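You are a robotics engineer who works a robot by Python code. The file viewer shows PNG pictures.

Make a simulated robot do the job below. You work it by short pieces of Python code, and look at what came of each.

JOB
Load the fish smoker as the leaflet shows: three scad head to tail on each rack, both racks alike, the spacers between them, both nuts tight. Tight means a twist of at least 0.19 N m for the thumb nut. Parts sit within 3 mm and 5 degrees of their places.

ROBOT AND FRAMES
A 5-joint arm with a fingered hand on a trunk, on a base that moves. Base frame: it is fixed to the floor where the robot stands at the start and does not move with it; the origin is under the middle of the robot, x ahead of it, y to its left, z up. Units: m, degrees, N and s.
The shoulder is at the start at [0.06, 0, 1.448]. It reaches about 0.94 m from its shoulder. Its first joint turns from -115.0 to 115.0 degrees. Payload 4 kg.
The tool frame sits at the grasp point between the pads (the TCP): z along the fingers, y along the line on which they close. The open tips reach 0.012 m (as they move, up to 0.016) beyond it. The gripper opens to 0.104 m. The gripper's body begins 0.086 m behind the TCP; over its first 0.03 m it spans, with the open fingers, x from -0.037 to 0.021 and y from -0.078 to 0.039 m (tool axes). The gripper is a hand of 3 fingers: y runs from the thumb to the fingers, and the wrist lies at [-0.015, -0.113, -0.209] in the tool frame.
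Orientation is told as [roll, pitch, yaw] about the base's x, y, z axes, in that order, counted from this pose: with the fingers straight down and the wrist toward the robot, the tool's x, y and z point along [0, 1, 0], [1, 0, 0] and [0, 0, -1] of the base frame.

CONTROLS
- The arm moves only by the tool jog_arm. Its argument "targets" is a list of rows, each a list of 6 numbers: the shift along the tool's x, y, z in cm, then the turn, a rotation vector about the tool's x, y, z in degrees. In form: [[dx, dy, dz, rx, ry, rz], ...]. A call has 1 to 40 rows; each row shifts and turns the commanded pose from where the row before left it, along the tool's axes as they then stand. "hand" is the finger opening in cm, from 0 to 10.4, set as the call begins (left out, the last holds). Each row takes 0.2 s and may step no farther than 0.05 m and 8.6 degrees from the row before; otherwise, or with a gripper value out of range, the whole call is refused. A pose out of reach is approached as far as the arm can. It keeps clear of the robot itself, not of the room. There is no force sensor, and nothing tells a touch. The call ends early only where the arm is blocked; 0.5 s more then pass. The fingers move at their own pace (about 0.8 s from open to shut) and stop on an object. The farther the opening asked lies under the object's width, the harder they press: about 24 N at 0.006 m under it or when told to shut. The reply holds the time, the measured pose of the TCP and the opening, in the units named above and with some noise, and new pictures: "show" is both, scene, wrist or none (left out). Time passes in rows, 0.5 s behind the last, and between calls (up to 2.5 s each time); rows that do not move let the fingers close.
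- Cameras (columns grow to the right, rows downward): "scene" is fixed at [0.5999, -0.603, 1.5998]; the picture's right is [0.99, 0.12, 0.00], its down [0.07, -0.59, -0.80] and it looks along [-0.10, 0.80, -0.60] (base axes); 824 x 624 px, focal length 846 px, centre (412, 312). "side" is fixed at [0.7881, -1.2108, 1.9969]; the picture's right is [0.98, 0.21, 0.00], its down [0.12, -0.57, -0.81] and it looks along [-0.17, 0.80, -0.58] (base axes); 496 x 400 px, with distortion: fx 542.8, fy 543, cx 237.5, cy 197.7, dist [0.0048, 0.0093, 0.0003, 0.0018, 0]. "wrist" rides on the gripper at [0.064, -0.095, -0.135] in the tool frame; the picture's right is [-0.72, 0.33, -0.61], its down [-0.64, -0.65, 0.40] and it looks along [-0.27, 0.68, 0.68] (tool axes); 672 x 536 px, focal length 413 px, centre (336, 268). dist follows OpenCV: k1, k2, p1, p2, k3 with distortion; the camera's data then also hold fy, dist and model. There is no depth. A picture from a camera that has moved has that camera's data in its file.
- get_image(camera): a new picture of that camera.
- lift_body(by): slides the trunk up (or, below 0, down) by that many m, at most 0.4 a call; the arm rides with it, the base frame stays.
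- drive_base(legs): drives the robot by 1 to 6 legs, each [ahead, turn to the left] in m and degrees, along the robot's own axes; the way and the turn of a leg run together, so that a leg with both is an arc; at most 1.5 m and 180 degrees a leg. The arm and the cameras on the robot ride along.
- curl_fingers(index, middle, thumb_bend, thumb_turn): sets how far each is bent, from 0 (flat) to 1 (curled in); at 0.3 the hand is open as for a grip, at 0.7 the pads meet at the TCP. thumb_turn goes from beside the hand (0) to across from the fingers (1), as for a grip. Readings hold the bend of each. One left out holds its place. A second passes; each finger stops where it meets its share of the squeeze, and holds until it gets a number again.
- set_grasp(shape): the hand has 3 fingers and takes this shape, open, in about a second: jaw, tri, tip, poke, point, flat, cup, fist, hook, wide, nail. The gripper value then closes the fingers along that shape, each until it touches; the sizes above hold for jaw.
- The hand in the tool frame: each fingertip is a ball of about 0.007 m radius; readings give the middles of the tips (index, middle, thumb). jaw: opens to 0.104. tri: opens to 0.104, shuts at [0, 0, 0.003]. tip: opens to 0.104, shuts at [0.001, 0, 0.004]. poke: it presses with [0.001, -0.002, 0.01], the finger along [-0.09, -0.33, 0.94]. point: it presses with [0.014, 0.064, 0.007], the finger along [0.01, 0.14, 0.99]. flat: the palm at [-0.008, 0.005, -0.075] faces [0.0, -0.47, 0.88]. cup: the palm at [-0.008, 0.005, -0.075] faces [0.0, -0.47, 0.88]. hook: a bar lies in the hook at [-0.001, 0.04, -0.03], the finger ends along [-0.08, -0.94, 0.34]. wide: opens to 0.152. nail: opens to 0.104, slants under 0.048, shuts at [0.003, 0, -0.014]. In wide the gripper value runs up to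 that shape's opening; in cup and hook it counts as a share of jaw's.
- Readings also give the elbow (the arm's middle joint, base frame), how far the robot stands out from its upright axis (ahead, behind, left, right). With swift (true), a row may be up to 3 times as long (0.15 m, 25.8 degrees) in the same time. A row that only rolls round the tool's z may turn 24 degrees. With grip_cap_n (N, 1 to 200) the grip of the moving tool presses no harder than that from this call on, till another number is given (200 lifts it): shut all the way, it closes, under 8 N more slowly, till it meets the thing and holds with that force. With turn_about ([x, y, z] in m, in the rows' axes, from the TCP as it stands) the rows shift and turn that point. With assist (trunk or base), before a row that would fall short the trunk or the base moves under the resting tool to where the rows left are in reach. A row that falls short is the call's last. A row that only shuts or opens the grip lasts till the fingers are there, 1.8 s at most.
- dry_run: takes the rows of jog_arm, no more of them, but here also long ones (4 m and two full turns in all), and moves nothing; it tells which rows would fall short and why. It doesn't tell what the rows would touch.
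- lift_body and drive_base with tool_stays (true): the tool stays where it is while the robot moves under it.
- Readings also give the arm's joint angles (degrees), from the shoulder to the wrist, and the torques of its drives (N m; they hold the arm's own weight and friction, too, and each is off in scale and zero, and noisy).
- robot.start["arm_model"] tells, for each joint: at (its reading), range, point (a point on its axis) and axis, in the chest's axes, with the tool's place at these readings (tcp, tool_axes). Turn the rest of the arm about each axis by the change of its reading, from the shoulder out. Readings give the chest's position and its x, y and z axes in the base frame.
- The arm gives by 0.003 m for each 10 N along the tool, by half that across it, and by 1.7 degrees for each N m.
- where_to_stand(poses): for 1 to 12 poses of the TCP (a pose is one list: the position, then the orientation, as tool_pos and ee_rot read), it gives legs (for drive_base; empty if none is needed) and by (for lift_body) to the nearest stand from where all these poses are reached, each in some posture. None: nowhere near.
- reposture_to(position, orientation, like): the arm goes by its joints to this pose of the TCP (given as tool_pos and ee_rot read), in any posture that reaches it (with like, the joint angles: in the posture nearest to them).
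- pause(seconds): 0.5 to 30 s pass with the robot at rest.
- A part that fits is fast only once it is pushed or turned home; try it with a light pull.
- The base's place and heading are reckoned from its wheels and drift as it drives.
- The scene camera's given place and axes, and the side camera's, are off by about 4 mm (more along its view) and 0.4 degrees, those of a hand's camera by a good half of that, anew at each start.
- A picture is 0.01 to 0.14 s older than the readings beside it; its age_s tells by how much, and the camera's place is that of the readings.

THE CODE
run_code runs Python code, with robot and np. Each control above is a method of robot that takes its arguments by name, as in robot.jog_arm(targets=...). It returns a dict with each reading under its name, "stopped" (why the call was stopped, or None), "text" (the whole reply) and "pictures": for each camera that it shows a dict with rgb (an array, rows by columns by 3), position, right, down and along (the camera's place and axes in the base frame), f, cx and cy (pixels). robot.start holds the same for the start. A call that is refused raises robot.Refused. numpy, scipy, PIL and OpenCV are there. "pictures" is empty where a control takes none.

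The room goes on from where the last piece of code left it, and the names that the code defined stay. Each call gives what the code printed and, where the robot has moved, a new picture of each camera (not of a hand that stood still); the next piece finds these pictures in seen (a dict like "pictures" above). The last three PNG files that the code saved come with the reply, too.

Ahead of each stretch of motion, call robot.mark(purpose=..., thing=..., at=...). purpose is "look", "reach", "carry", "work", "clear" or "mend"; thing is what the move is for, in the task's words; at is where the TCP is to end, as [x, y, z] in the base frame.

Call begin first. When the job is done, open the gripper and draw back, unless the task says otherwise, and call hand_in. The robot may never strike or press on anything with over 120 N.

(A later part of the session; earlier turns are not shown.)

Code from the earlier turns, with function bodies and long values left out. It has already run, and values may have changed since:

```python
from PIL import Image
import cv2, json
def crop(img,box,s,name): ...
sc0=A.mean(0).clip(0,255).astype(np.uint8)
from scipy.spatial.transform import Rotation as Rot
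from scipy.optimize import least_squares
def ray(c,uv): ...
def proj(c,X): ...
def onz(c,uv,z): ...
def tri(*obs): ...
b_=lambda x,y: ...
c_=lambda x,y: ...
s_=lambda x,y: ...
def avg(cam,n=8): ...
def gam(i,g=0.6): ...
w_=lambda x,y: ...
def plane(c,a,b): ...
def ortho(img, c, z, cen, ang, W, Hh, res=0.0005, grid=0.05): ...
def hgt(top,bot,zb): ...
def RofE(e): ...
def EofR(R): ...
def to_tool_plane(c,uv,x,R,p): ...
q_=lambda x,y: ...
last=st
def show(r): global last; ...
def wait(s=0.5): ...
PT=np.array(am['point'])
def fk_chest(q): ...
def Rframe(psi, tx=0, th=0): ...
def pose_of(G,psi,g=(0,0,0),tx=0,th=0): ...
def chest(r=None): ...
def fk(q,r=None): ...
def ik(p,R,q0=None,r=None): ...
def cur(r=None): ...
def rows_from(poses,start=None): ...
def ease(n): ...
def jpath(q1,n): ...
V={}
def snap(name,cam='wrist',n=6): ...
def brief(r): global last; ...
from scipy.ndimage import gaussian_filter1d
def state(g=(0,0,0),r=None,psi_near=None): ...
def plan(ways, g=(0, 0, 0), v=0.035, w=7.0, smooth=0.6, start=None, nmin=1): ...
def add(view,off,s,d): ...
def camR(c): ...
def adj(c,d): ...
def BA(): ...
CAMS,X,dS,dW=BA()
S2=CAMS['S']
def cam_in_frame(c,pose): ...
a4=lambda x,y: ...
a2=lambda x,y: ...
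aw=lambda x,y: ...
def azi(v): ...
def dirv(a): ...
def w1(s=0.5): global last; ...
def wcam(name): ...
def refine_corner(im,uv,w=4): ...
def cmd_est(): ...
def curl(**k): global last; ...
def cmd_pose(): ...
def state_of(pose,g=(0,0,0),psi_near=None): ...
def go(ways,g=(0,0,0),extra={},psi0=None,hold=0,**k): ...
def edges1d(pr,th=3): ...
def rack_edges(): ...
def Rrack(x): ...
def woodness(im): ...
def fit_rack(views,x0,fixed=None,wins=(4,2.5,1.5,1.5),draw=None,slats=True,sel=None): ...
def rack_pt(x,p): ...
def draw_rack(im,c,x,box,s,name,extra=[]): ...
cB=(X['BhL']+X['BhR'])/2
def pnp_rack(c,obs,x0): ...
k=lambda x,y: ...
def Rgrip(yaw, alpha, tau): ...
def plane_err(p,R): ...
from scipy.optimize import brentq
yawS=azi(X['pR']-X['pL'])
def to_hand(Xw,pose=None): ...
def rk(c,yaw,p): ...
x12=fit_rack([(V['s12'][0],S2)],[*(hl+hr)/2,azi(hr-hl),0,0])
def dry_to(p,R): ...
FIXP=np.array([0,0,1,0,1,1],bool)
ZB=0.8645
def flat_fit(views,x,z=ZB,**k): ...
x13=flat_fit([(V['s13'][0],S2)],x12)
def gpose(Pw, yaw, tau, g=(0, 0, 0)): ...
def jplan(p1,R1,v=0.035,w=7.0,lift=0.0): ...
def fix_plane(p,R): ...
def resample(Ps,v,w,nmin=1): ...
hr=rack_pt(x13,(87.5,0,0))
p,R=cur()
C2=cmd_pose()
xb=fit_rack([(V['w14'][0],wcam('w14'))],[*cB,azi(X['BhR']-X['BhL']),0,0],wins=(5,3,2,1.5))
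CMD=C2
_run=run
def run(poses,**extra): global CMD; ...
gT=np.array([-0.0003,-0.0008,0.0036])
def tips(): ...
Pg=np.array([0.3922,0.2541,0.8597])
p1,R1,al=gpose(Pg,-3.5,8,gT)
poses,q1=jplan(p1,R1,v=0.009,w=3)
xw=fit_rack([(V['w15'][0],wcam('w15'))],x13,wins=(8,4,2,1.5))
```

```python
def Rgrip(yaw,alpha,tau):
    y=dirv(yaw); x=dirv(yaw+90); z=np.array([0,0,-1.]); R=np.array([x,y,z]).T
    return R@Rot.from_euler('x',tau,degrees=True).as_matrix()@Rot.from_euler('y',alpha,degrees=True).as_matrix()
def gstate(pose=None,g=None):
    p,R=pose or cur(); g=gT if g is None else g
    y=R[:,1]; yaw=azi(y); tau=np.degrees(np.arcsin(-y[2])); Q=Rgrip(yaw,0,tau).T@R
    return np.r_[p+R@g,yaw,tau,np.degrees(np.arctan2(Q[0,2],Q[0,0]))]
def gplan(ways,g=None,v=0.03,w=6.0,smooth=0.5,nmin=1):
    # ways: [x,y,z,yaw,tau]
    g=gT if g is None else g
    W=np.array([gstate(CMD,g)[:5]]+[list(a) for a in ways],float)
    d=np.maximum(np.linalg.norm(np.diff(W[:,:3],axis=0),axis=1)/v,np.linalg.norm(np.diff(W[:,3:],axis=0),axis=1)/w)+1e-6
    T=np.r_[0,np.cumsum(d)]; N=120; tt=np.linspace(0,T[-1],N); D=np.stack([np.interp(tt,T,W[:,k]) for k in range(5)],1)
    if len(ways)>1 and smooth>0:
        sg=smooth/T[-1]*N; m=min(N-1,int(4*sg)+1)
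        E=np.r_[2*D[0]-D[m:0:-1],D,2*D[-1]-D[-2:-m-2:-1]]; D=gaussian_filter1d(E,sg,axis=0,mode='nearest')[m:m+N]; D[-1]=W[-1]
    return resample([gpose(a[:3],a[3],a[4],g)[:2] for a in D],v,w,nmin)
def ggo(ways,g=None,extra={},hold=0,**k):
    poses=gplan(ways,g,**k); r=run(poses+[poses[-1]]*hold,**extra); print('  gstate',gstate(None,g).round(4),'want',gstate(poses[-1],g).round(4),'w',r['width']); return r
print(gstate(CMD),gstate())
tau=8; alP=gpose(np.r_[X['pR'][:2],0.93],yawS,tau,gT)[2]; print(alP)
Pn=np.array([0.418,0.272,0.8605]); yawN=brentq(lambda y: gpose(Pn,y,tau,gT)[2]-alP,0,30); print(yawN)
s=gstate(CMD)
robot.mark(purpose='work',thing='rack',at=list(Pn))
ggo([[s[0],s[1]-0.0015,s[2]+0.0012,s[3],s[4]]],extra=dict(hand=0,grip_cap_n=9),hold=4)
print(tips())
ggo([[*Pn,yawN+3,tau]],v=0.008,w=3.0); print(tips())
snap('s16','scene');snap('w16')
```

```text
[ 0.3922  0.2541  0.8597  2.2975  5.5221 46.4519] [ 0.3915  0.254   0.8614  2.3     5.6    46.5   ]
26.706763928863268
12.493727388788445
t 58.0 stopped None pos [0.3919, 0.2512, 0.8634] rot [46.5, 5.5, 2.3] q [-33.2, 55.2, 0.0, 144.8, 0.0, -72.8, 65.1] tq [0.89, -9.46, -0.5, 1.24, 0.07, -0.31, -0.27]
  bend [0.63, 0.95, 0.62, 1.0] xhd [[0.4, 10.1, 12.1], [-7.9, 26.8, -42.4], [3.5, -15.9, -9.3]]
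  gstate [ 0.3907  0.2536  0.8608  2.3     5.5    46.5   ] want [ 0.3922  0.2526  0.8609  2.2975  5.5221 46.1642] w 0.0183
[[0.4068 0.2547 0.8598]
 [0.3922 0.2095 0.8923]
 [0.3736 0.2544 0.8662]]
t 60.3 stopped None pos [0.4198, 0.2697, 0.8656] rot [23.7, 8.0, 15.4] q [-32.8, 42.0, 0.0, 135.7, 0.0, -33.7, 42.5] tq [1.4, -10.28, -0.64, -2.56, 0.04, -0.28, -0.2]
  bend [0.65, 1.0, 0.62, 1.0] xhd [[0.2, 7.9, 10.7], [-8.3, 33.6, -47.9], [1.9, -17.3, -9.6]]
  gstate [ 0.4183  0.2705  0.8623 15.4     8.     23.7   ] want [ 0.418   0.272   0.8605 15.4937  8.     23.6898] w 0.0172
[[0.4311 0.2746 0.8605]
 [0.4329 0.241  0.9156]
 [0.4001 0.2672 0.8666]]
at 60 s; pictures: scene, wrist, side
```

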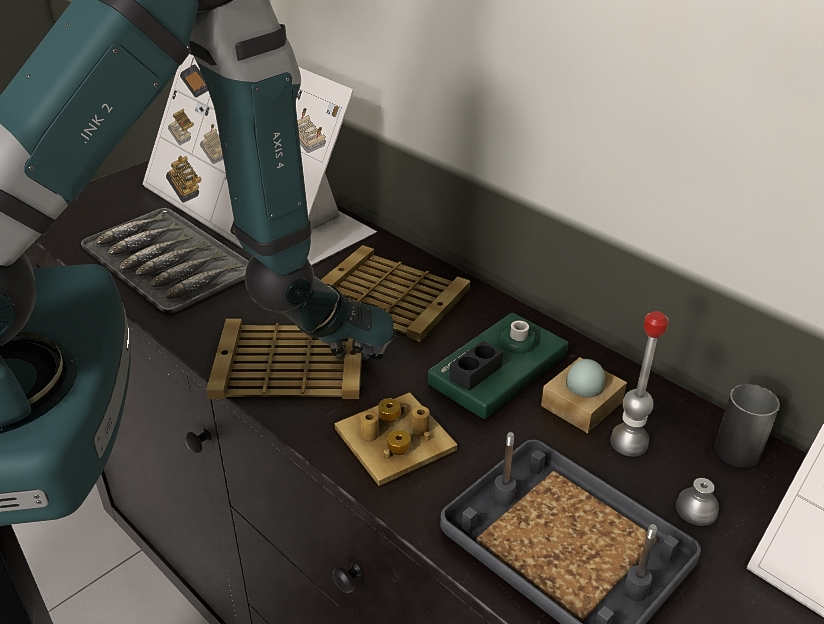

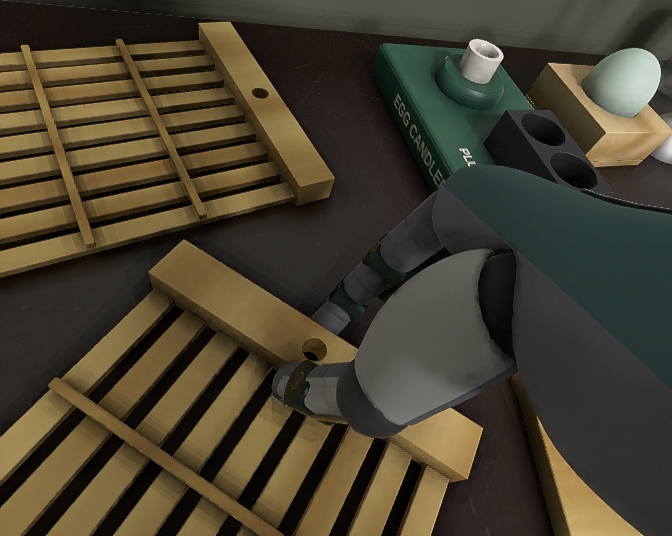

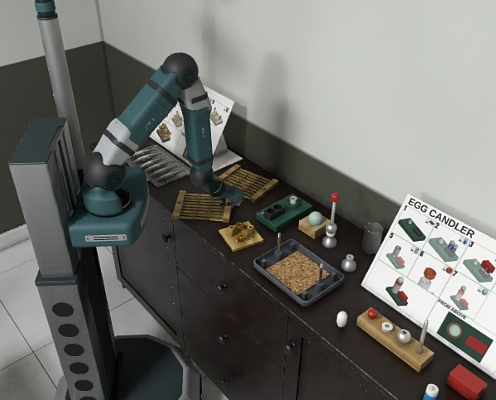

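```python
hl=onz(S2,(224,352.3),ZB); print(hl); hr=np.array([0.416,0.271,ZB])
x16=fit_rack([(V['s16'][0],S2)],[*(hl+0.0875*(hr-hl)/np.linalg.norm(hr-hl)),azi(hr-hl),0,0]); print(x16)
xw=fit_rack([(V['w16'][0],wcam('w16'))],x16,wins=(8,4,2,1.5)); print(xw,rack_pt(xw,(87.5,0,0)))
print((tips()-xw[:3])@Rrack(xw)*1000)
crop(gam(V['s16'][0]),(300,300,410,390),10,'a.png'); crop(gam(V['w16'][0]),(240,270,420,440),6,'b.png')
```

```text
[0.2416 0.2491 0.8645]
rack fit n [200] med 0.11
[0.3279 0.2643 0.8613 7.4943 0.1984 0.3301]
rack fit n [82] med 0.12
[0.3296 0.2583 0.8655 7.9403 0.6622 0.2656] [0.4163 0.2703 0.8645]
[[102.8043   2.1415  -3.8318]
 [ 99.2971 -31.083   51.4531]
 [ 71.0104  -0.8614   1.9984]]
at 60 s; pictures: a.png, b.png
```

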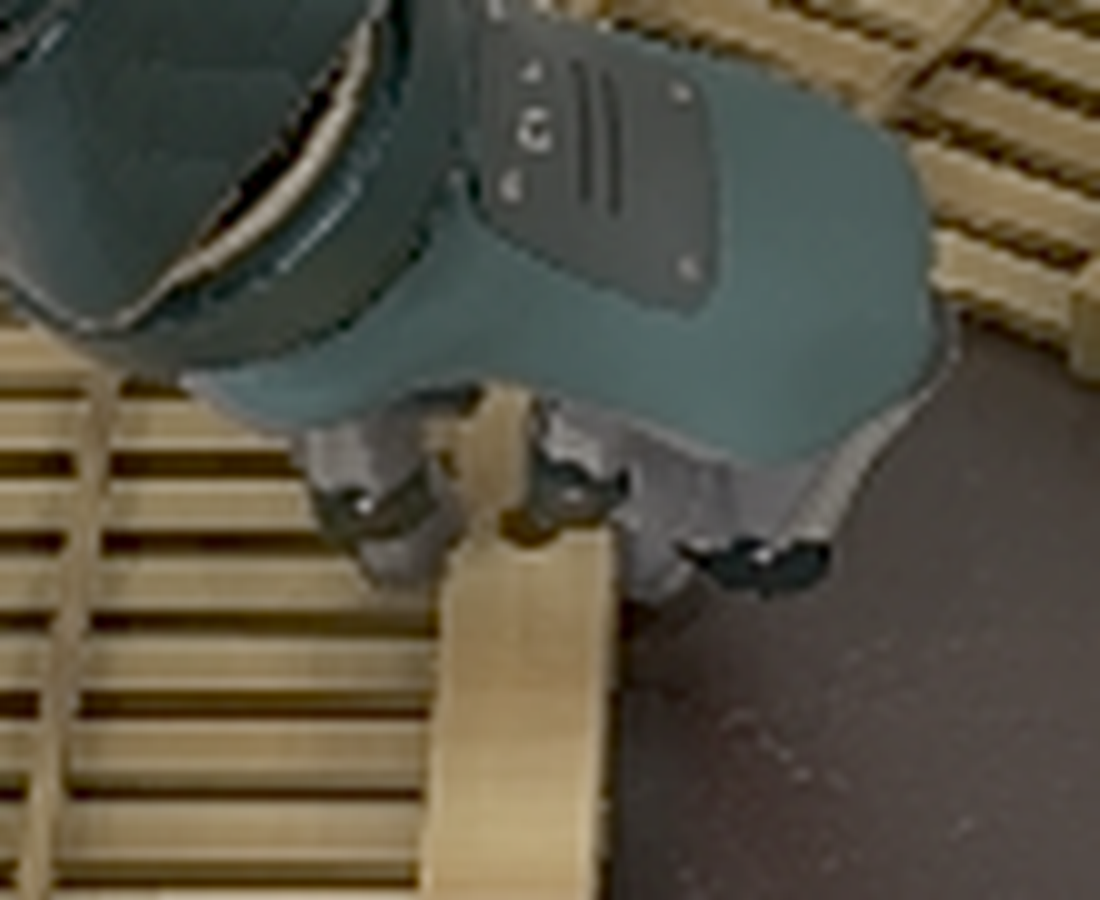

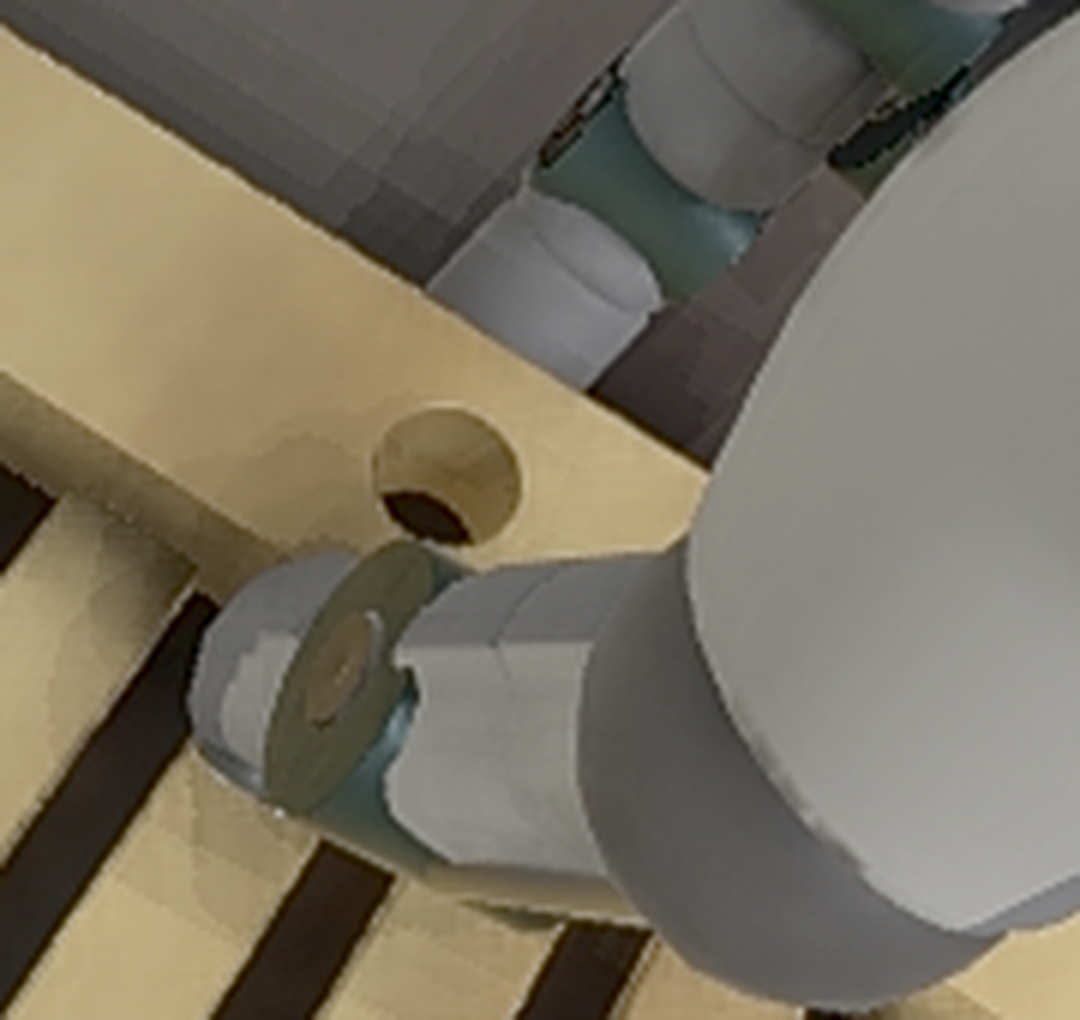

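```python
x16=flat_fit([(V['s16'][0],S2)],x16); print(x16)
def cam_in(c,t,R):
    o=dict(c); o['position']=R.T@(np.array(c['position'])-t)
    for k in ['right','down','along']: o[k]=R.T@np.array(c[k])
    return o
cs=cam_in(S2,x16[:3],Rrack(x16)); cw=cam_in(wcam('w16'),xw[:3],Rrack(xw))
print(tri((cs,(300+410/10,300+532/10)),(cw,(240+325/6,270+685/6))))
T=(tips()-xw[:3])@Rrack(xw)
print([(proj(cs,t)-[300,300])*10 for t in T],[(proj(cw,t)-[240,270])*6 for t in T])
o,d=ray(cs,(300+655/10,300+545/10)); print(o+d*(0.002-o[1])/d[1])
```

```text
rack fit n [201] med 0.14
[ 0.3292  0.2607  0.8645  7.2989 -0.0004  0.0025]
(array([ 0.0709, -0.0006, -0.0013]), [array([ 0.1, -0. ]), array([-0.1,  0.3])])
[array([645.9226, 533.6392]), array([596.3264, 368.0296]), array([410.042 , 514.5207])] [array([517.493 , 320.2555]), array([1230.8662,  261.7344]), array([336.7179, 672.6865])]
[ 0.104   0.002  -0.0057]
at 60 s; pictures: none, as the robot has not moved
```

```python
ggo([[0.418,0.274,0.8605,22.5,8]],v=0.008,w=3.0)
robot.mark(purpose='carry',thing='rack',at=[0.768,-0.055,0.98])
r=run([CMD]*3,hand=0,grip_cap_n=200); print(r['width'])
snap('s17','scene'); x17=fit_rack([(V['s17'][0],S2)],[0.331,0.256,ZB,13,0,0],wins=(6,4,2.5,1.5,1.5)); print(x17)
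ggo([[0.418,0.274,0.876,22.5,8]],v=0.005); print(tips())
snap('s18','scene');snap('w18')
x18=fit_rack([(V['s18'][0],S2)],x17+[0,0,0.008,0,-2,0],wins=(6,4,2.5,1.5,1.5)); print(x18)
draw_rack(V['s18'][0],S2,x18,(180,270,410,430),5.5,'a.png')
```

```text
t 61.4 stopped None pos [0.4196, 0.2732, 0.8647] rot [17.8, 8.0, 22.4] q [-33.2, 40.9, 0.0, 133.3, 0.0, -27.5, 33.8] tq [0.02, -10.67, -0.49, -2.62, 0.02, -0.41, -0.11]
  bend [0.65, 1.0, 0.62, 1.0] xhd [[0.2, 7.9, 10.7], [-8.3, 33.6, -47.9], [3.2, -16.7, -9.4]]
  gstate [ 0.4181  0.2735  0.8613 22.4     8.     17.8   ] want [ 0.418   0.274   0.8605 22.5     8.     17.879 ] w 0.0173
t 62.1 stopped None pos [0.4196, 0.2732, 0.8647] rot [17.8, 7.9, 22.5] q [-33.2, 40.9, 0.0, 133.3, 0.0, -27.6, 33.7] tq [0.45, -10.71, -0.54, -2.39, 0.08, -0.26, -0.13]
  bend [0.65, 1.0, 0.63, 1.0] xhd [[1.1, 8.2, 11.1], [-7.2, 32.7, -47.9], [3.0, -16.4, -7.5]]
0.0153
rack fit n [213] med 0.09
[ 0.3317  0.2607  0.8629 10.3706  0.2862  0.1909]
t 63.4 stopped None pos [0.4207, 0.2731, 0.8796] rot [17.8, 7.9, 22.5] q [-33.2, 38.2, 0.0, 134.3, 0.0, -25.9, 33.7] tq [0.35, -11.11, -0.54, -3.54, 0.01, -0.65, 0.01]
  bend [0.64, 1.0, 0.63, 1.0] xhd [[1.2, 8.3, 11.0], [-7.8, 34.2, -47.9], [1.6, -15.7, -7.3]]
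  gstate [ 0.4192  0.2734  0.8762 22.5     7.9    17.8   ] want [ 0.418   0.274   0.876  22.5     8.     17.8867] w 0.0154
[[0.4316 0.2801 0.8746]
 [0.4359 0.2519 0.9329]
 [0.4039 0.269  0.879 ]]
rack fit n [125] med 0.19
[ 0.3349  0.2554  0.8777 16.7561  5.5165 -5.0737]
at 63 s; pictures: scene, wrist, side, a.png
```

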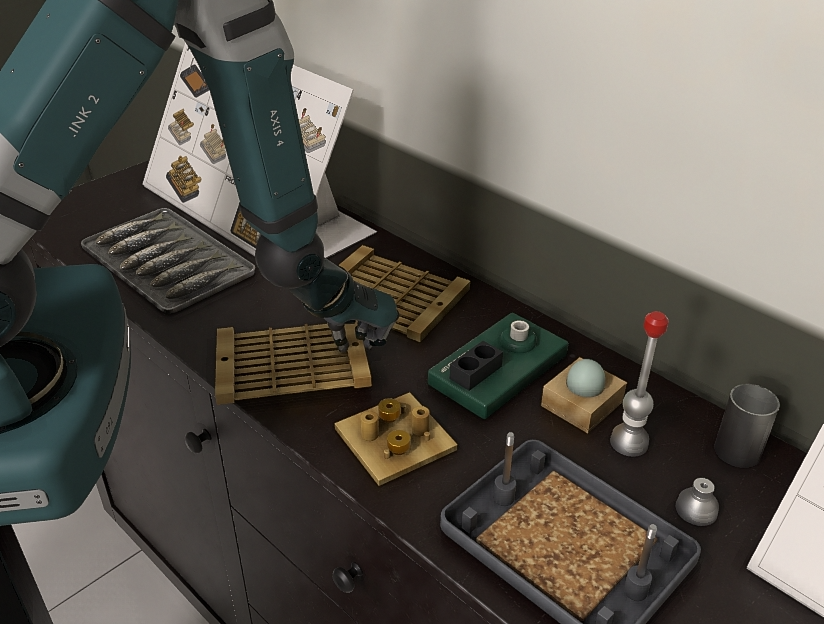

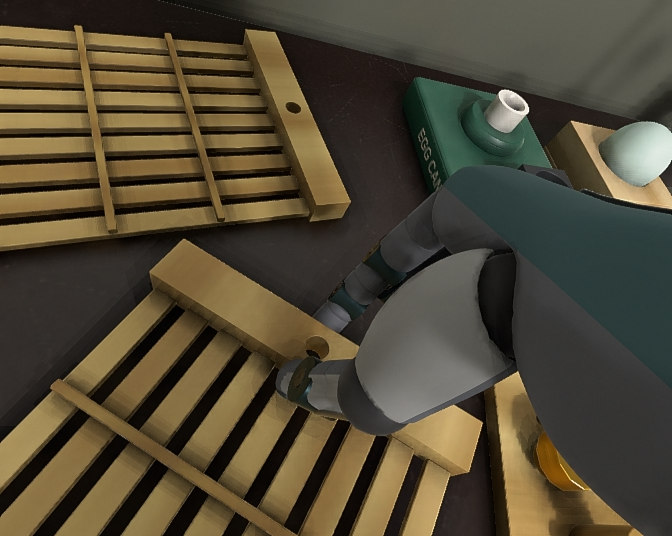

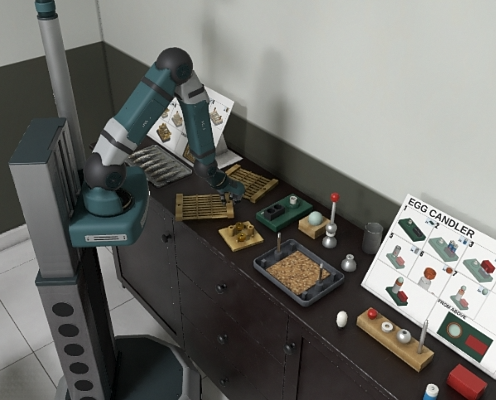

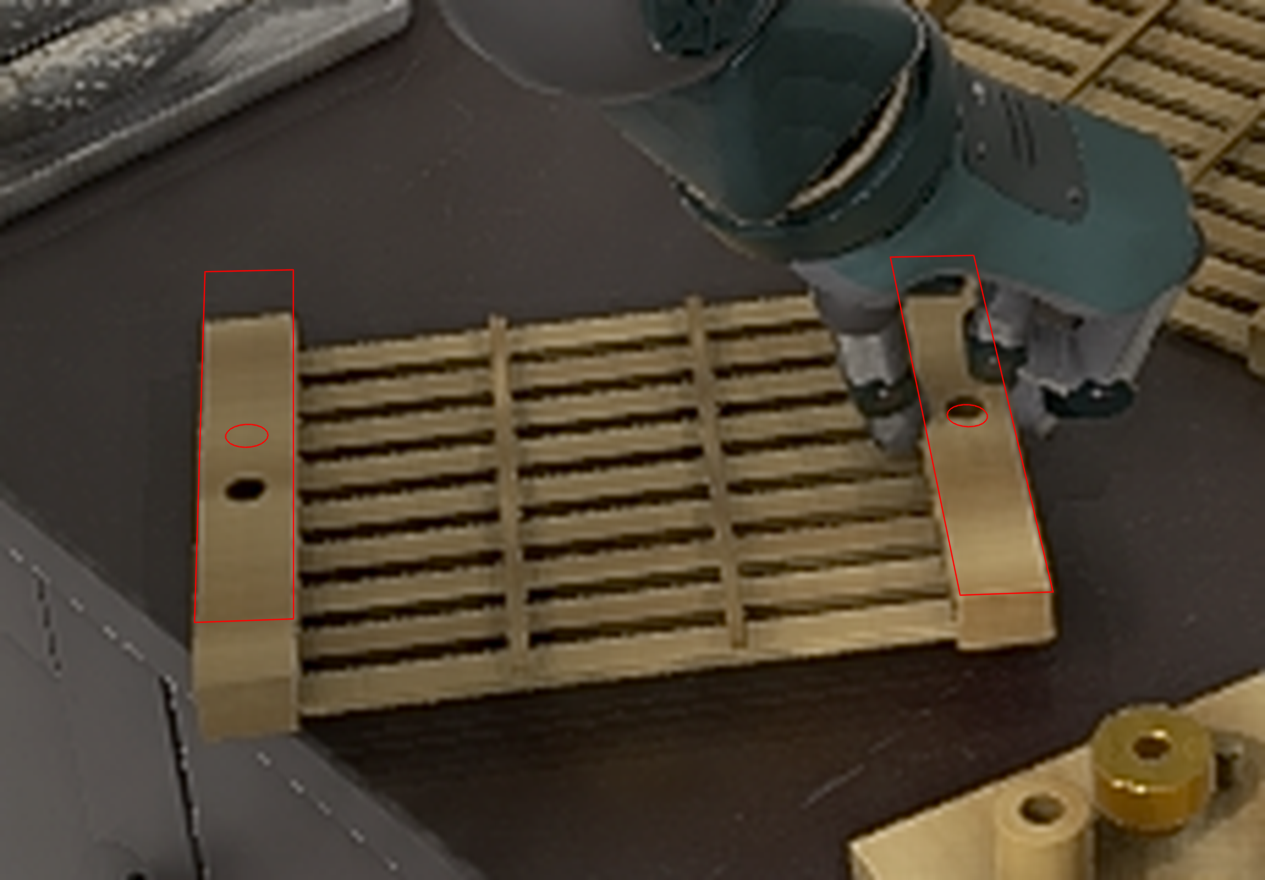

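```python
x18=pnp_rack(S2,[((-87.5,0,0),k(245,489)),((87.5,0,0),k(963,408)),((-98.5,76,0),k(203,320)),((-76.5,76,0),k(294,313)),((98.5,-76,0),k(1052,590)),((76.5,-76,0),k(956,597)),((-76.5,-76,-16),k(297,731)),((-98.5,-76,-16),k(201,739)),((98.5,-76,-16),k(1056,640))],x17)
x18=fit_rack([(V['s18'][0],S2)],x18); print(x18,rack_pt(x18,(87.5,0,0)),rack_pt(x18,(-87.5,0,0)))
xw=fit_rack([(V['w18'][0],wcam('w18'))],x18,wins=(8,4,2,1.5)); print(xw,rack_pt(xw,(87.5,0,0)),rack_pt(xw,(-87.5,0,0)))
print((tips()-xw[:3])@Rrack(xw)*1000)
print([rack_pt(x18,(a,b,-16))[2].round(4) for a in(-98,98) for b in(-76,76)])
draw_rack(V['s18'][0],S2,x18,(180,270,410,430),5.5,'a.png')
```

```text
pnp 0.55
rack fit n [189] med 0.11
[ 0.3353  0.2492  0.8762 17.0945 -0.3933 -4.0591] [0.4189 0.275  0.8768] [0.2516 0.2235 0.8756]
rack fit n [88] med 0.13
[ 0.3354  0.2475  0.8778 16.8186  0.4681 -4.1985] [0.4192 0.2728 0.8771] [0.2517 0.2222 0.8786]
[[101.5176   3.5651  -2.2062]
 [ 96.972  -28.8754  53.8808]
 [ 71.7269   0.6245   1.8066]]
[np.float64(0.865), np.float64(0.8542), np.float64(0.8663), np.float64(0.8555)]
at 63 s; pictures: a.png
```

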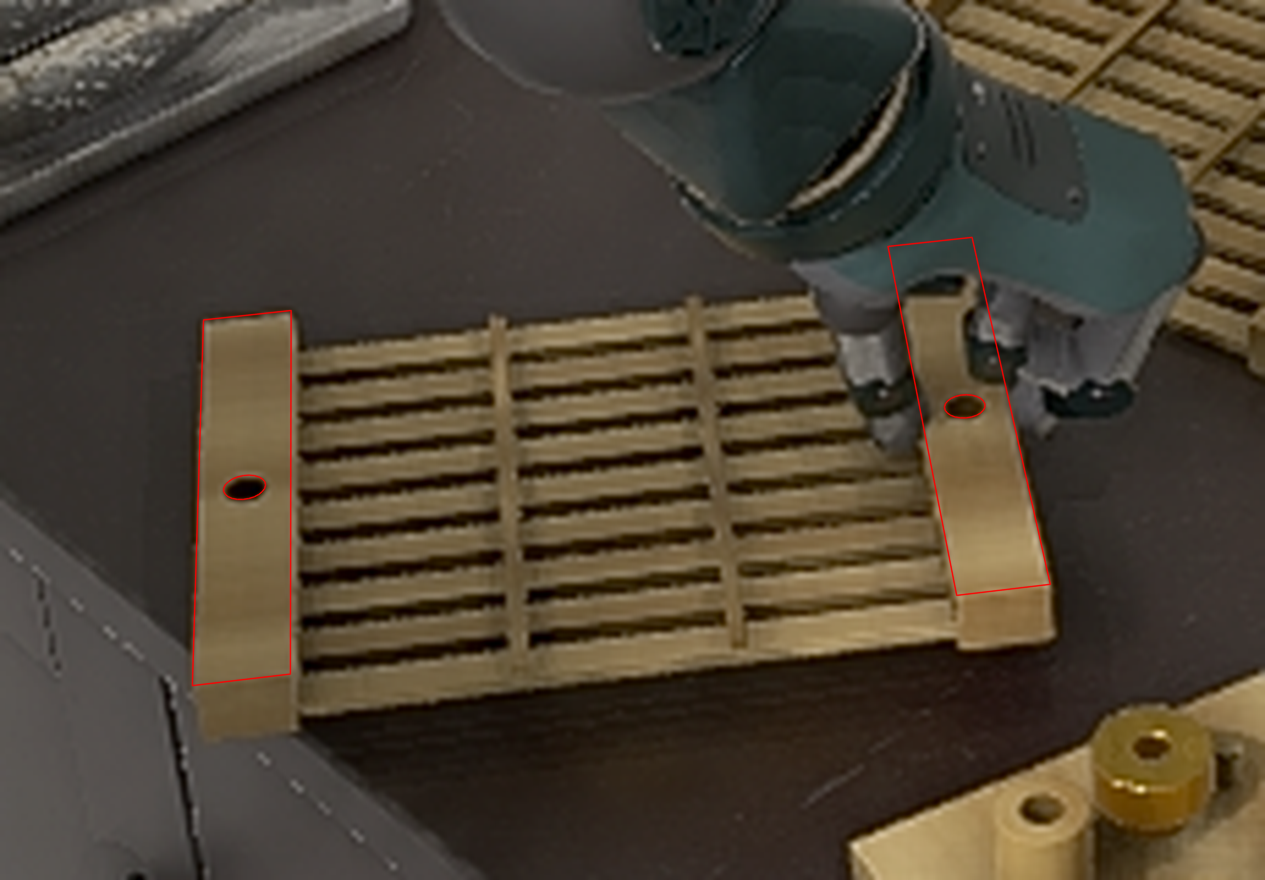

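```python
def in_hand(x,pose=None):
    p,R=pose or cur(); return R.T@(x[:3]-p), R.T@Rrack(x)
def rack_pose(H,hole,yaw,pitch):
    # tool pose with the near hole (top) at 'hole'; the rack's roll follows from the arm's plane
    def mk(roll):
        Rr=Rrack([0,0,0,yaw,pitch,roll]); t=np.asarray(hole)-Rr@[0.0875,0,0]; R=Rr@H[1].T; return t-R@H[0],R
    ro=brentq(lambda a: plane_err(*mk(a)),-40,40); return (*mk(ro),ro)
def rack_from(H,pose=None):
    p,R=pose or cur(); return np.r_[p+R@H[0],Rot.from_matrix(R@H[1]).as_euler('ZYX',degrees=True)]
HA=in_hand(x18)
for pit in(-2,0,2): 
    p,R,ro=rack_pose(HA,np.r_[X['pR'][:2],0.975],yawS,pit); print(pit,ro,ik(p,R)[0],gstate((p,R)))
print(rack_pose(HA,rack_pt(x18,(87.5,0,0)),17.09,-0.39)[2])
```

```text
-2 0.440247291877709 [ 17.2715  37.4099   0.     105.5514   0.      -0.0946  38.4246] [  0.7669  -0.0565   0.9743 -31.4905   5.8533  22.1474]
0 -0.988045174910258 [ 17.2724  37.7837   0.     103.5902   0.       3.9502  38.4538] [  0.7669  -0.0565   0.9743 -31.6628   7.9903  20.9248]
2 -2.457935613686416 [ 17.2715  38.2811   0.     101.501    0.       8.0238  38.4238] [  0.7668  -0.0565   0.9744 -31.8384  10.1277  19.6474]
-4.04670704542425
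at 63 s; pictures: none, as the robot has not moved
```

```python
def smooth_path(W,v,w,smooth,N=120):
    W=np.array(W,float); d=np.maximum(np.linalg.norm(np.diff(W[:,:3],axis=0),axis=1)/v,np.linalg.norm(np.diff(W[:,3:],axis=0),axis=1)/w)+1e-6
    T=np.r_[0,np.cumsum(d)]; tt=np.linspace(0,T[-1],N); D=np.stack([np.interp(tt,T,W[:,k]) for k in range(W.shape[1])],1)
    if len(W)>2 and smooth>0:
        sg=smooth/T[-1]*N; m=min(N-1,int(4*sg)+1)
        E=np.r_[2*D[0]-D[m:0:-1],D,2*D[-1]-D[-2:-m-2:-1]]; D=gaussian_filter1d(E,sg,axis=0,mode='nearest')[m:m+N]; D[-1]=W[-1]
    return D
def rstate(H,pose):
    x=rack_from(H,pose); return np.r_[rack_pt(x,(87.5,0,0)),x[3],x[4]]
def rgo(H,ways,v=0.025,w=4,smooth=0.8,extra={},nmin=1,show=False):
    D=smooth_path([rstate(H,CMD)]+[list(a) for a in ways],v,w,smooth); Q=[rack_pose(H,a[:3],a[3],a[4]) for a in D]
    if show: print('roll',np.round([q[2] for q in Q[::10]],1))
    r=run(resample([q[:2] for q in Q],v,w,nmin),**extra); print('  rack',rstate(H,cur()).round(4),'want',D[-1].round(4),'w',r['width']); return r
def azs(p): 
    c,C=chest(); return azi(np.asarray(p)-(c+C@PT[1]))
a=rack_pt(x18,(87.5,0,0)); b=np.r_[X['pR'][:2],0.979]
ways=[]
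for s,z in[(0.02,0.915),(0.15,0.962),(0.35,0.985),(0.6,0.987),(0.85,0.985),(1,0.979)]:
    p=a+(b-a)*s; p[2]=z; ways.append([*p,yawS+(azs(p)-azs(b))*(14.5-yawS)/(azs(a)-azs(b)),0])
print(np.round(ways,3))
rgo(HA,ways,v=0.03,show=True)
def look_rack(H,name,box=(420,350,720,600),s=4,wins=(5,3,2,1.5,1.5)):
    snap('s'+name,'scene');snap('w'+name); xp=rack_from(H)
    xw=fit_rack([(V['w'+name][0],wcam('w'+name))],xp,wins=(8,4,2,1.5))
    xs=fit_rack([(V['s'+name][0],S2)],xw,wins=wins)
    for n,x in[('pred',xp),('wrist',xw),('scene',xs)]:
        print(n,x.round(4),'R',((rack_pt(x,(87.5,0,-16))-X['pR'])*1000).round(1),'L',((rack_pt(x,(-87.5,0,-16))-X['pL'])*1000).round(1))
    draw_rack(V['s'+name][0],S2,xs,box,s,'a.png'); return xs,xw
xs,xw=look_rack(HA,'19')
```

```text
[[  0.426   0.268   0.915  13.232   0.   ]
 [  0.471   0.225   0.962   4.912   0.   ]
 [  0.541   0.159   0.985  -7.567   0.   ]
 [  0.628   0.077   0.987 -21.295   0.   ]
 [  0.716  -0.006   0.985 -32.226   0.   ]
 [  0.768  -0.055   0.979 -37.511   0.   ]]
roll [-4.  -2.7 -2.4 -2.4 -2.3 -2.3 -2.2 -2.  -1.9 -1.8 -1.5 -1.2]
t 67.7 stopped None pos [0.7677, -0.0585, 0.9817] rot [20.9, 8.0, -31.6] q [17.2, 37.5, 0.0, 103.1, 0.0, 4.6, 38.5] tq [0.42, -13.66, -0.82, -7.42, 0.08, -0.81, -0.04]
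  bend [0.64, 1.0, 0.63, 0.99] xhd [[1.2, 8.3, 11.0], [-7.8, 34.2, -47.9], [4.2, -15.2, -7.8]]
  rack [  0.7682  -0.0558   0.979  -37.4446   0.0072] want [  0.768   -0.0553   0.979  -37.5109   0.    ] w 0.0144
rack fit n [71] med 0.17
rack fit n [119] med 0.07
pred [  0.6988  -0.0026   0.9791 -37.4446   0.0072  -1.0135] R [ 0.1 -0.7  9.6] L [-0.5 -0.5  9.6]
wrist [  0.702   -0.0004   0.9862 -41.2175   3.4552  -0.399 ] R [-1.1 -2.  11.5] L [ 5.9  6.9 22. ]
scene [  0.7057   0.0001   0.9856 -41.9124   2.0802  -1.0619] R [ 2.2 -2.8 13. ] L [10.4  7.8 19.3]
at 68 s; pictures: scene, wrist, side, a.png
```

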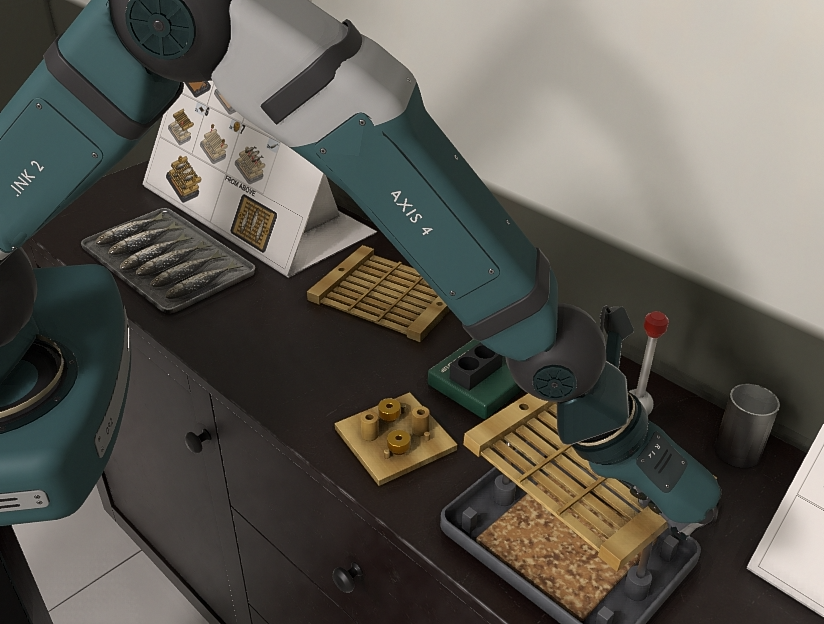

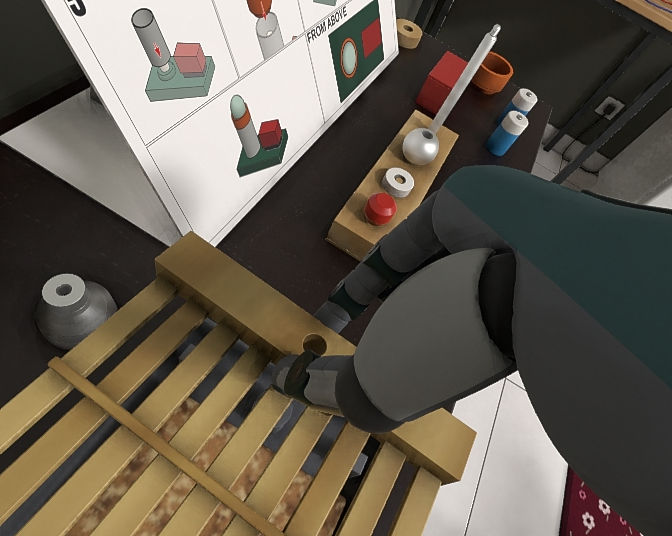

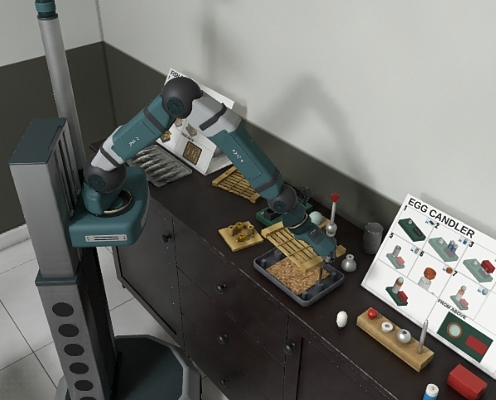

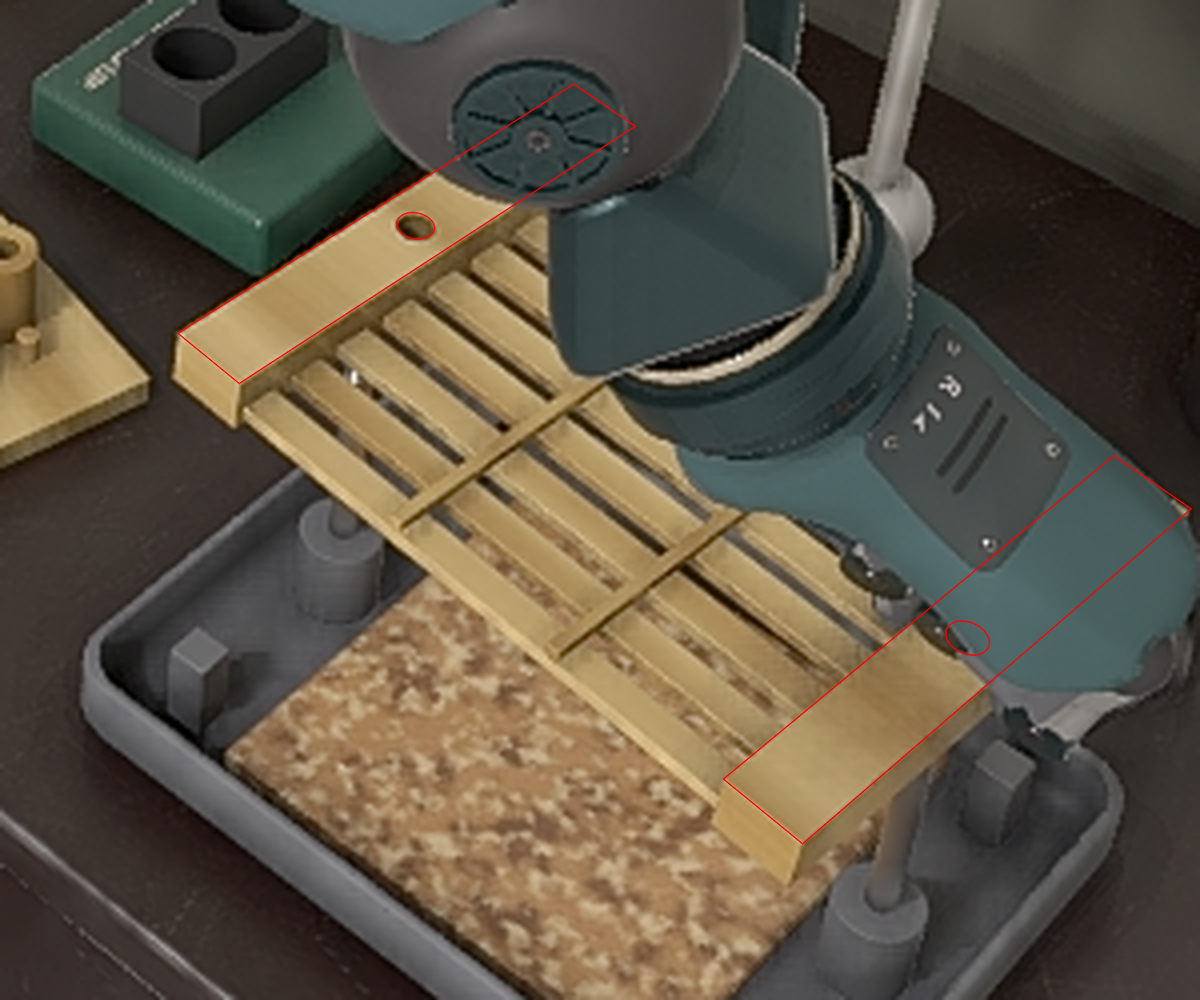

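```python
draw_rack(V['w19'][0],wcam('w19'),xw,(0,200,500,536),2.4,'b.png')
def fuse(name,xs,xw):
    # keep the scene's image fit, slide along the scene ray to the wrist's height at the near hole
    hR=rack_pt(xs,(87.5,0,0)); zw=rack_pt(xw,(87.5,0,0))[2]-0.0003
    d=(hR-S2['position']); x=xs.copy(); x[:3]+=d*(zw-hR[2])/d[2]
    x=fit_rack([(V['s'+name][0],S2)],x,fixed=np.array([0,0,1,0,0,0],bool),wins=(1.5,1.5))
    print('fused',x.round(4),'R',((rack_pt(x,(87.5,0,-16))-X['pR'])*1000).round(1),'L',((rack_pt(x,(-87.5,0,-16))-X['pL'])*1000).round(1)); return x
xf=fuse('19',xs,xw)
print((tips()-xw[:3])@Rrack(xw)*1000)
for dz in(-.003,0,.003):
    d=xs[:3]-S2['position']; x=xs.copy(); x[:3]+=d*dz/d[2]; x=fit_rack([(V['s19'][0],S2)],x,fixed=np.array([0,0,1,0,0,0],bool),wins=(2,1.5)); print(x)
```

```text
rack fit n [118] med 0.09
fused [  0.7059   0.0018   0.9838 -41.7439   2.3636  -1.0138] R [ 2.5 -0.9 10.8] L [10.4  9.3 18. ]
[[100.2574   4.1596  -3.3817]
 [ 95.1076 -27.7048  52.9826]
 [ 70.4041   1.641    0.8909]]
rack fit n [116] med 0.11
[  0.7061   0.0029   0.9826 -41.6205   2.5586  -0.9161]
rack fit n [119] med 0.07
[  0.7057   0.0001   0.9856 -41.9124   2.0801  -1.0623]
rack fit n [119] med 0.12
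[  0.7054  -0.0027   0.9886 -42.1997   1.6182  -1.1715]
at 68 s; pictures: b.png
```

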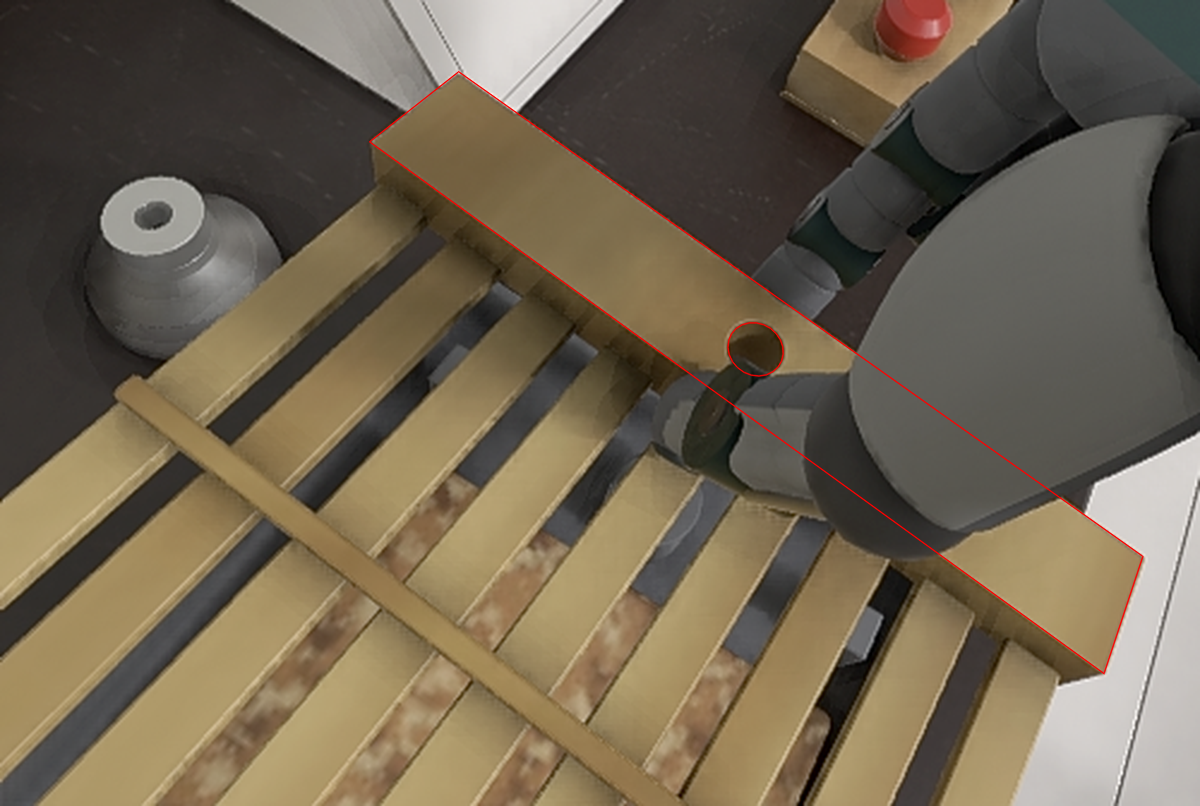

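```python
def tile(items,name,s=8,r=20,g=.7):
    # items: (image, (u,v)); each tile is 2r px wide, centred on the rounded point
    T=[]
    for im,uv in items:
        u,v=int(round(uv[0])),int(round(uv[1])); t=np.array(Image.fromarray(gam(im,g)).crop((u-r,v-r,u+r,v+r)).resize((2*r*s,2*r*s),Image.LANCZOS))
        c=((np.array(uv)-[u-r,v-r])*s).round().astype(int); cv2.drawMarker(t,tuple(map(int,c)),(255,0,0),cv2.MARKER_CROSS,14,1); T.append(t)
    n=4
    while len(T)%n: T.append(np.zeros_like(T[0]))
    Image.fromarray(np.vstack([np.hstack(T[i:i+n]) for i in range(0,len(T),n)])).save(name)
c=wcam('w19'); w19=V['w19'][0]
tile([(sc0,(704,485.5)),(V['w3'][0],(642,129)),(w19,(63.5,290)),(w19,proj(c,X['sRf'])),
      (V['w2'][0],(583,61)),(V['w1'][0],(326,28)),(w19,(399,180)),(w19,proj(c,X['sRb'])),
      (V['w2'][0],(495,110)),(V['w1'][0],(290,68)),(w19,(328,240)),(w19,proj(c,X['bR']))],'a.png')
print(proj(c,X['sRf']),proj(c,X['sRb']),proj(c,X['bR']))
```

```text
[355.9876 456.6436] [193.3136 351.4119] [273.6784 403.2538]
at 68 s; pictures: a.png
```

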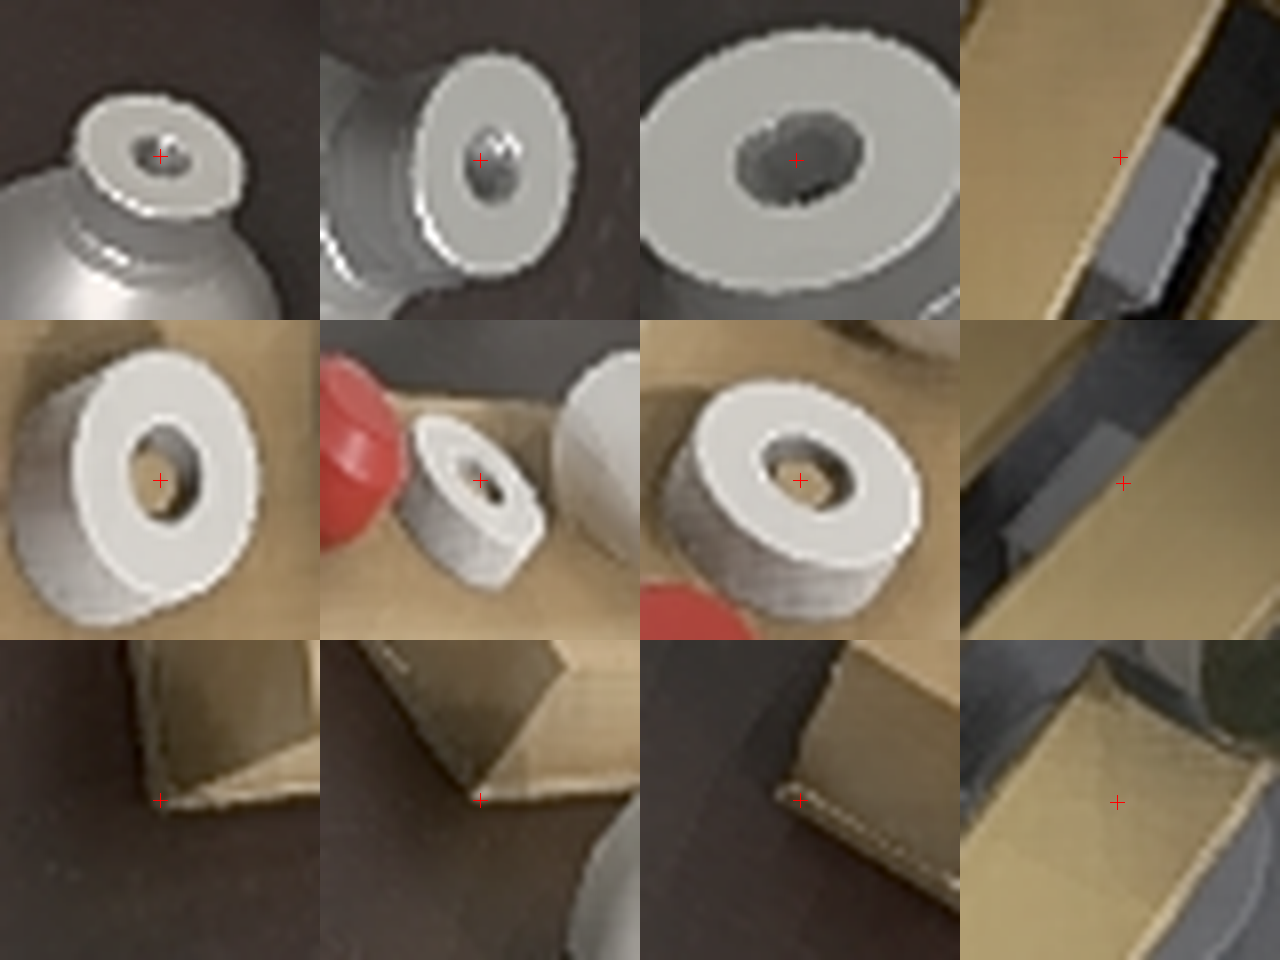

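```python
Q=np.array([onz(CAMS['w2'],(40+x/3.5,y/3.5),X['sLb'][2]) for x,y in[(190,100),(256,97),(270,160),(205,163)]]); print(np.linalg.norm(Q-np.roll(Q,1,0),axis=1))
uS=dirv(yawS); nS=dirv(yawS+90); hs=0.006
bell,e=tri((S2,(704.1,485.5)),(CAMS['w3'],(643.5,129.8))); print(bell,e)
ring,e=tri((CAMS['w2'],(583.8,60.1)),(CAMS['w1'],(325.9,27.9))); print(ring,e)
LM=[(bell,(64.1,289.8),1.0),(X['sRf']+hs*uS-hs*nS,(368.1,457.0),.7),(X['sRf']-hs*uS-hs*nS,(360.4,475.4),.7),(X['sRb']+hs*uS+hs*nS,(191.4,343.75),.7),(X['sRb']-hs*uS+hs*nS,(178.4,357.9),.7),(ring,(400.2,178.9),1.5)]
def refine_cam(c,LM,sp=2.5,sr=0.4):
    f=lambda d: np.r_[np.concatenate([(proj(adj(c,d),P_)-uv)/s for P_,uv,s in LM]),d[:3]/sp,d[3:]/sr]
    s=least_squares(f,np.zeros(6)); print('before',np.round([proj(c,P_)-uv for P_,uv,_ in LM],1).tolist(),'\nafter',np.round([proj(adj(c,s.x),P_)-uv for P_,uv,_ in LM],1).tolist(),s.x); return adj(c,s.x)
c19=refine_cam(c,LM)
xw2=fit_rack([(w19,c19)],xw,wins=(6,4,2,1.5))
xj=fit_rack([(w19,c19),(V['s19'][0],S2)],xs,wins=(6,4,2,1.5))
def rep(n,x): print(n,x.round(4),'R',((rack_pt(x,(87.5,0,-16))-X['pR'])*1000).round(1),'L',((rack_pt(x,(-87.5,0,-16))-X['pL'])*1000).round(1))
rep('wrist2',xw2);rep('joint',xj);rep('scene',xs)
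```

```text
[0.0117 0.0117 0.0118 0.0116]
[0.8469 0.0662 0.8865] [array([-0.4,  0.5]), array([ 0.7, -0.6])]
[ 0.9577 -0.1862  0.8883] [array([-0.3, -0.2]), array([0.2, 0.1])]
before [[1.4, -2.4], [0.2, -4.2], [-0.2, -4.0], [0.2, -4.9], [0.6, -4.0], [-0.2, -2.0]] 
after [[0.3, 1.3], [0.3, -0.0], [-0.2, 0.3], [-0.3, -1.1], [0.0, -0.1], [-0.4, 0.5]] [-0.4428 -1.8408  0.6689  0.084   0.1023  0.0009]
rack fit n [71] med 0.17
rack fit n [41, 119] med 0.13
wrist2 [  0.7042  -0.0004   0.9864 -41.2479   3.3334  -0.4209] R [ 1.1 -2.2 11.9] L [ 8.1  6.8 22.1]
joint [  0.7056  -0.0004   0.9859 -41.9158   2.0618  -1.381 ] R [ 2.  -3.4 13.3] L [10.2  7.3 19.6]
scene [  0.7057   0.0001   0.9856 -41.9124   2.0802  -1.0619] R [ 2.2 -2.8 13. ] L [10.4  7.8 19.3]
at 68 s; pictures: none, as the robot has not moved
```

```python
xe=xs.copy(); xe[:3]+=[-0.0004,0.0003,-0.0005]; xe[3]+=0.15; xe[4]+=0.2
HA=in_hand(xe,CMD)
PR=X['pR']
rgo(HA,[[PR[0],PR[1],PR[2]+0.016+0.003,yawS,1.3]],v=0.004,w=1.5,show=True)
xs,xw=look_rack(HA,'20')
```

```text
roll [-1.  -1.3 -1.5 -1.7 -2.  -2.2 -2.4 -2.6 -2.9 -3.1 -3.3 -3.5]
t 68.7 stopped None pos [0.7638, -0.0568, 0.9714] rot [18.2, 7.6, -27.8] q [16.9, 38.6, 0.0, 102.4, 0.0, 5.2, 33.8] tq [0.23, -13.77, -0.68, -7.72, 0.05, -0.64, 0.05]
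  bend [0.64, 1.0, 0.63, 1.0] xhd [[1.2, 8.3, 11.0], [-7.8, 34.2, -47.9], [4.2, -15.2, -7.8]]
  rack [  0.7669  -0.0564   0.9713 -37.6138   1.4289] want [  0.768   -0.0553   0.9725 -37.5109   1.3   ] w 0.0144
rack fit n [77] med 0.12
rack fit n [138] med 0.07
pred [  0.6976  -0.003    0.9735 -37.6138   1.4289  -3.6548] R [-2.  -1.6  1.9] L [-2.3 -1.1  6.2]
wrist [  0.6956  -0.0055   0.9756 -35.8973   2.3543  -2.8344] R [-2.6 -1.7  2.6] L [-5.9 -5.4  9.8]
scene [  0.6981  -0.0037   0.9742 -36.9595   0.9832  -3.4253] R [-0.8 -1.6  3.3] L [-2.3 -2.6  6.3]
at 69 s; pictures: scene, wrist, side, a.png
```

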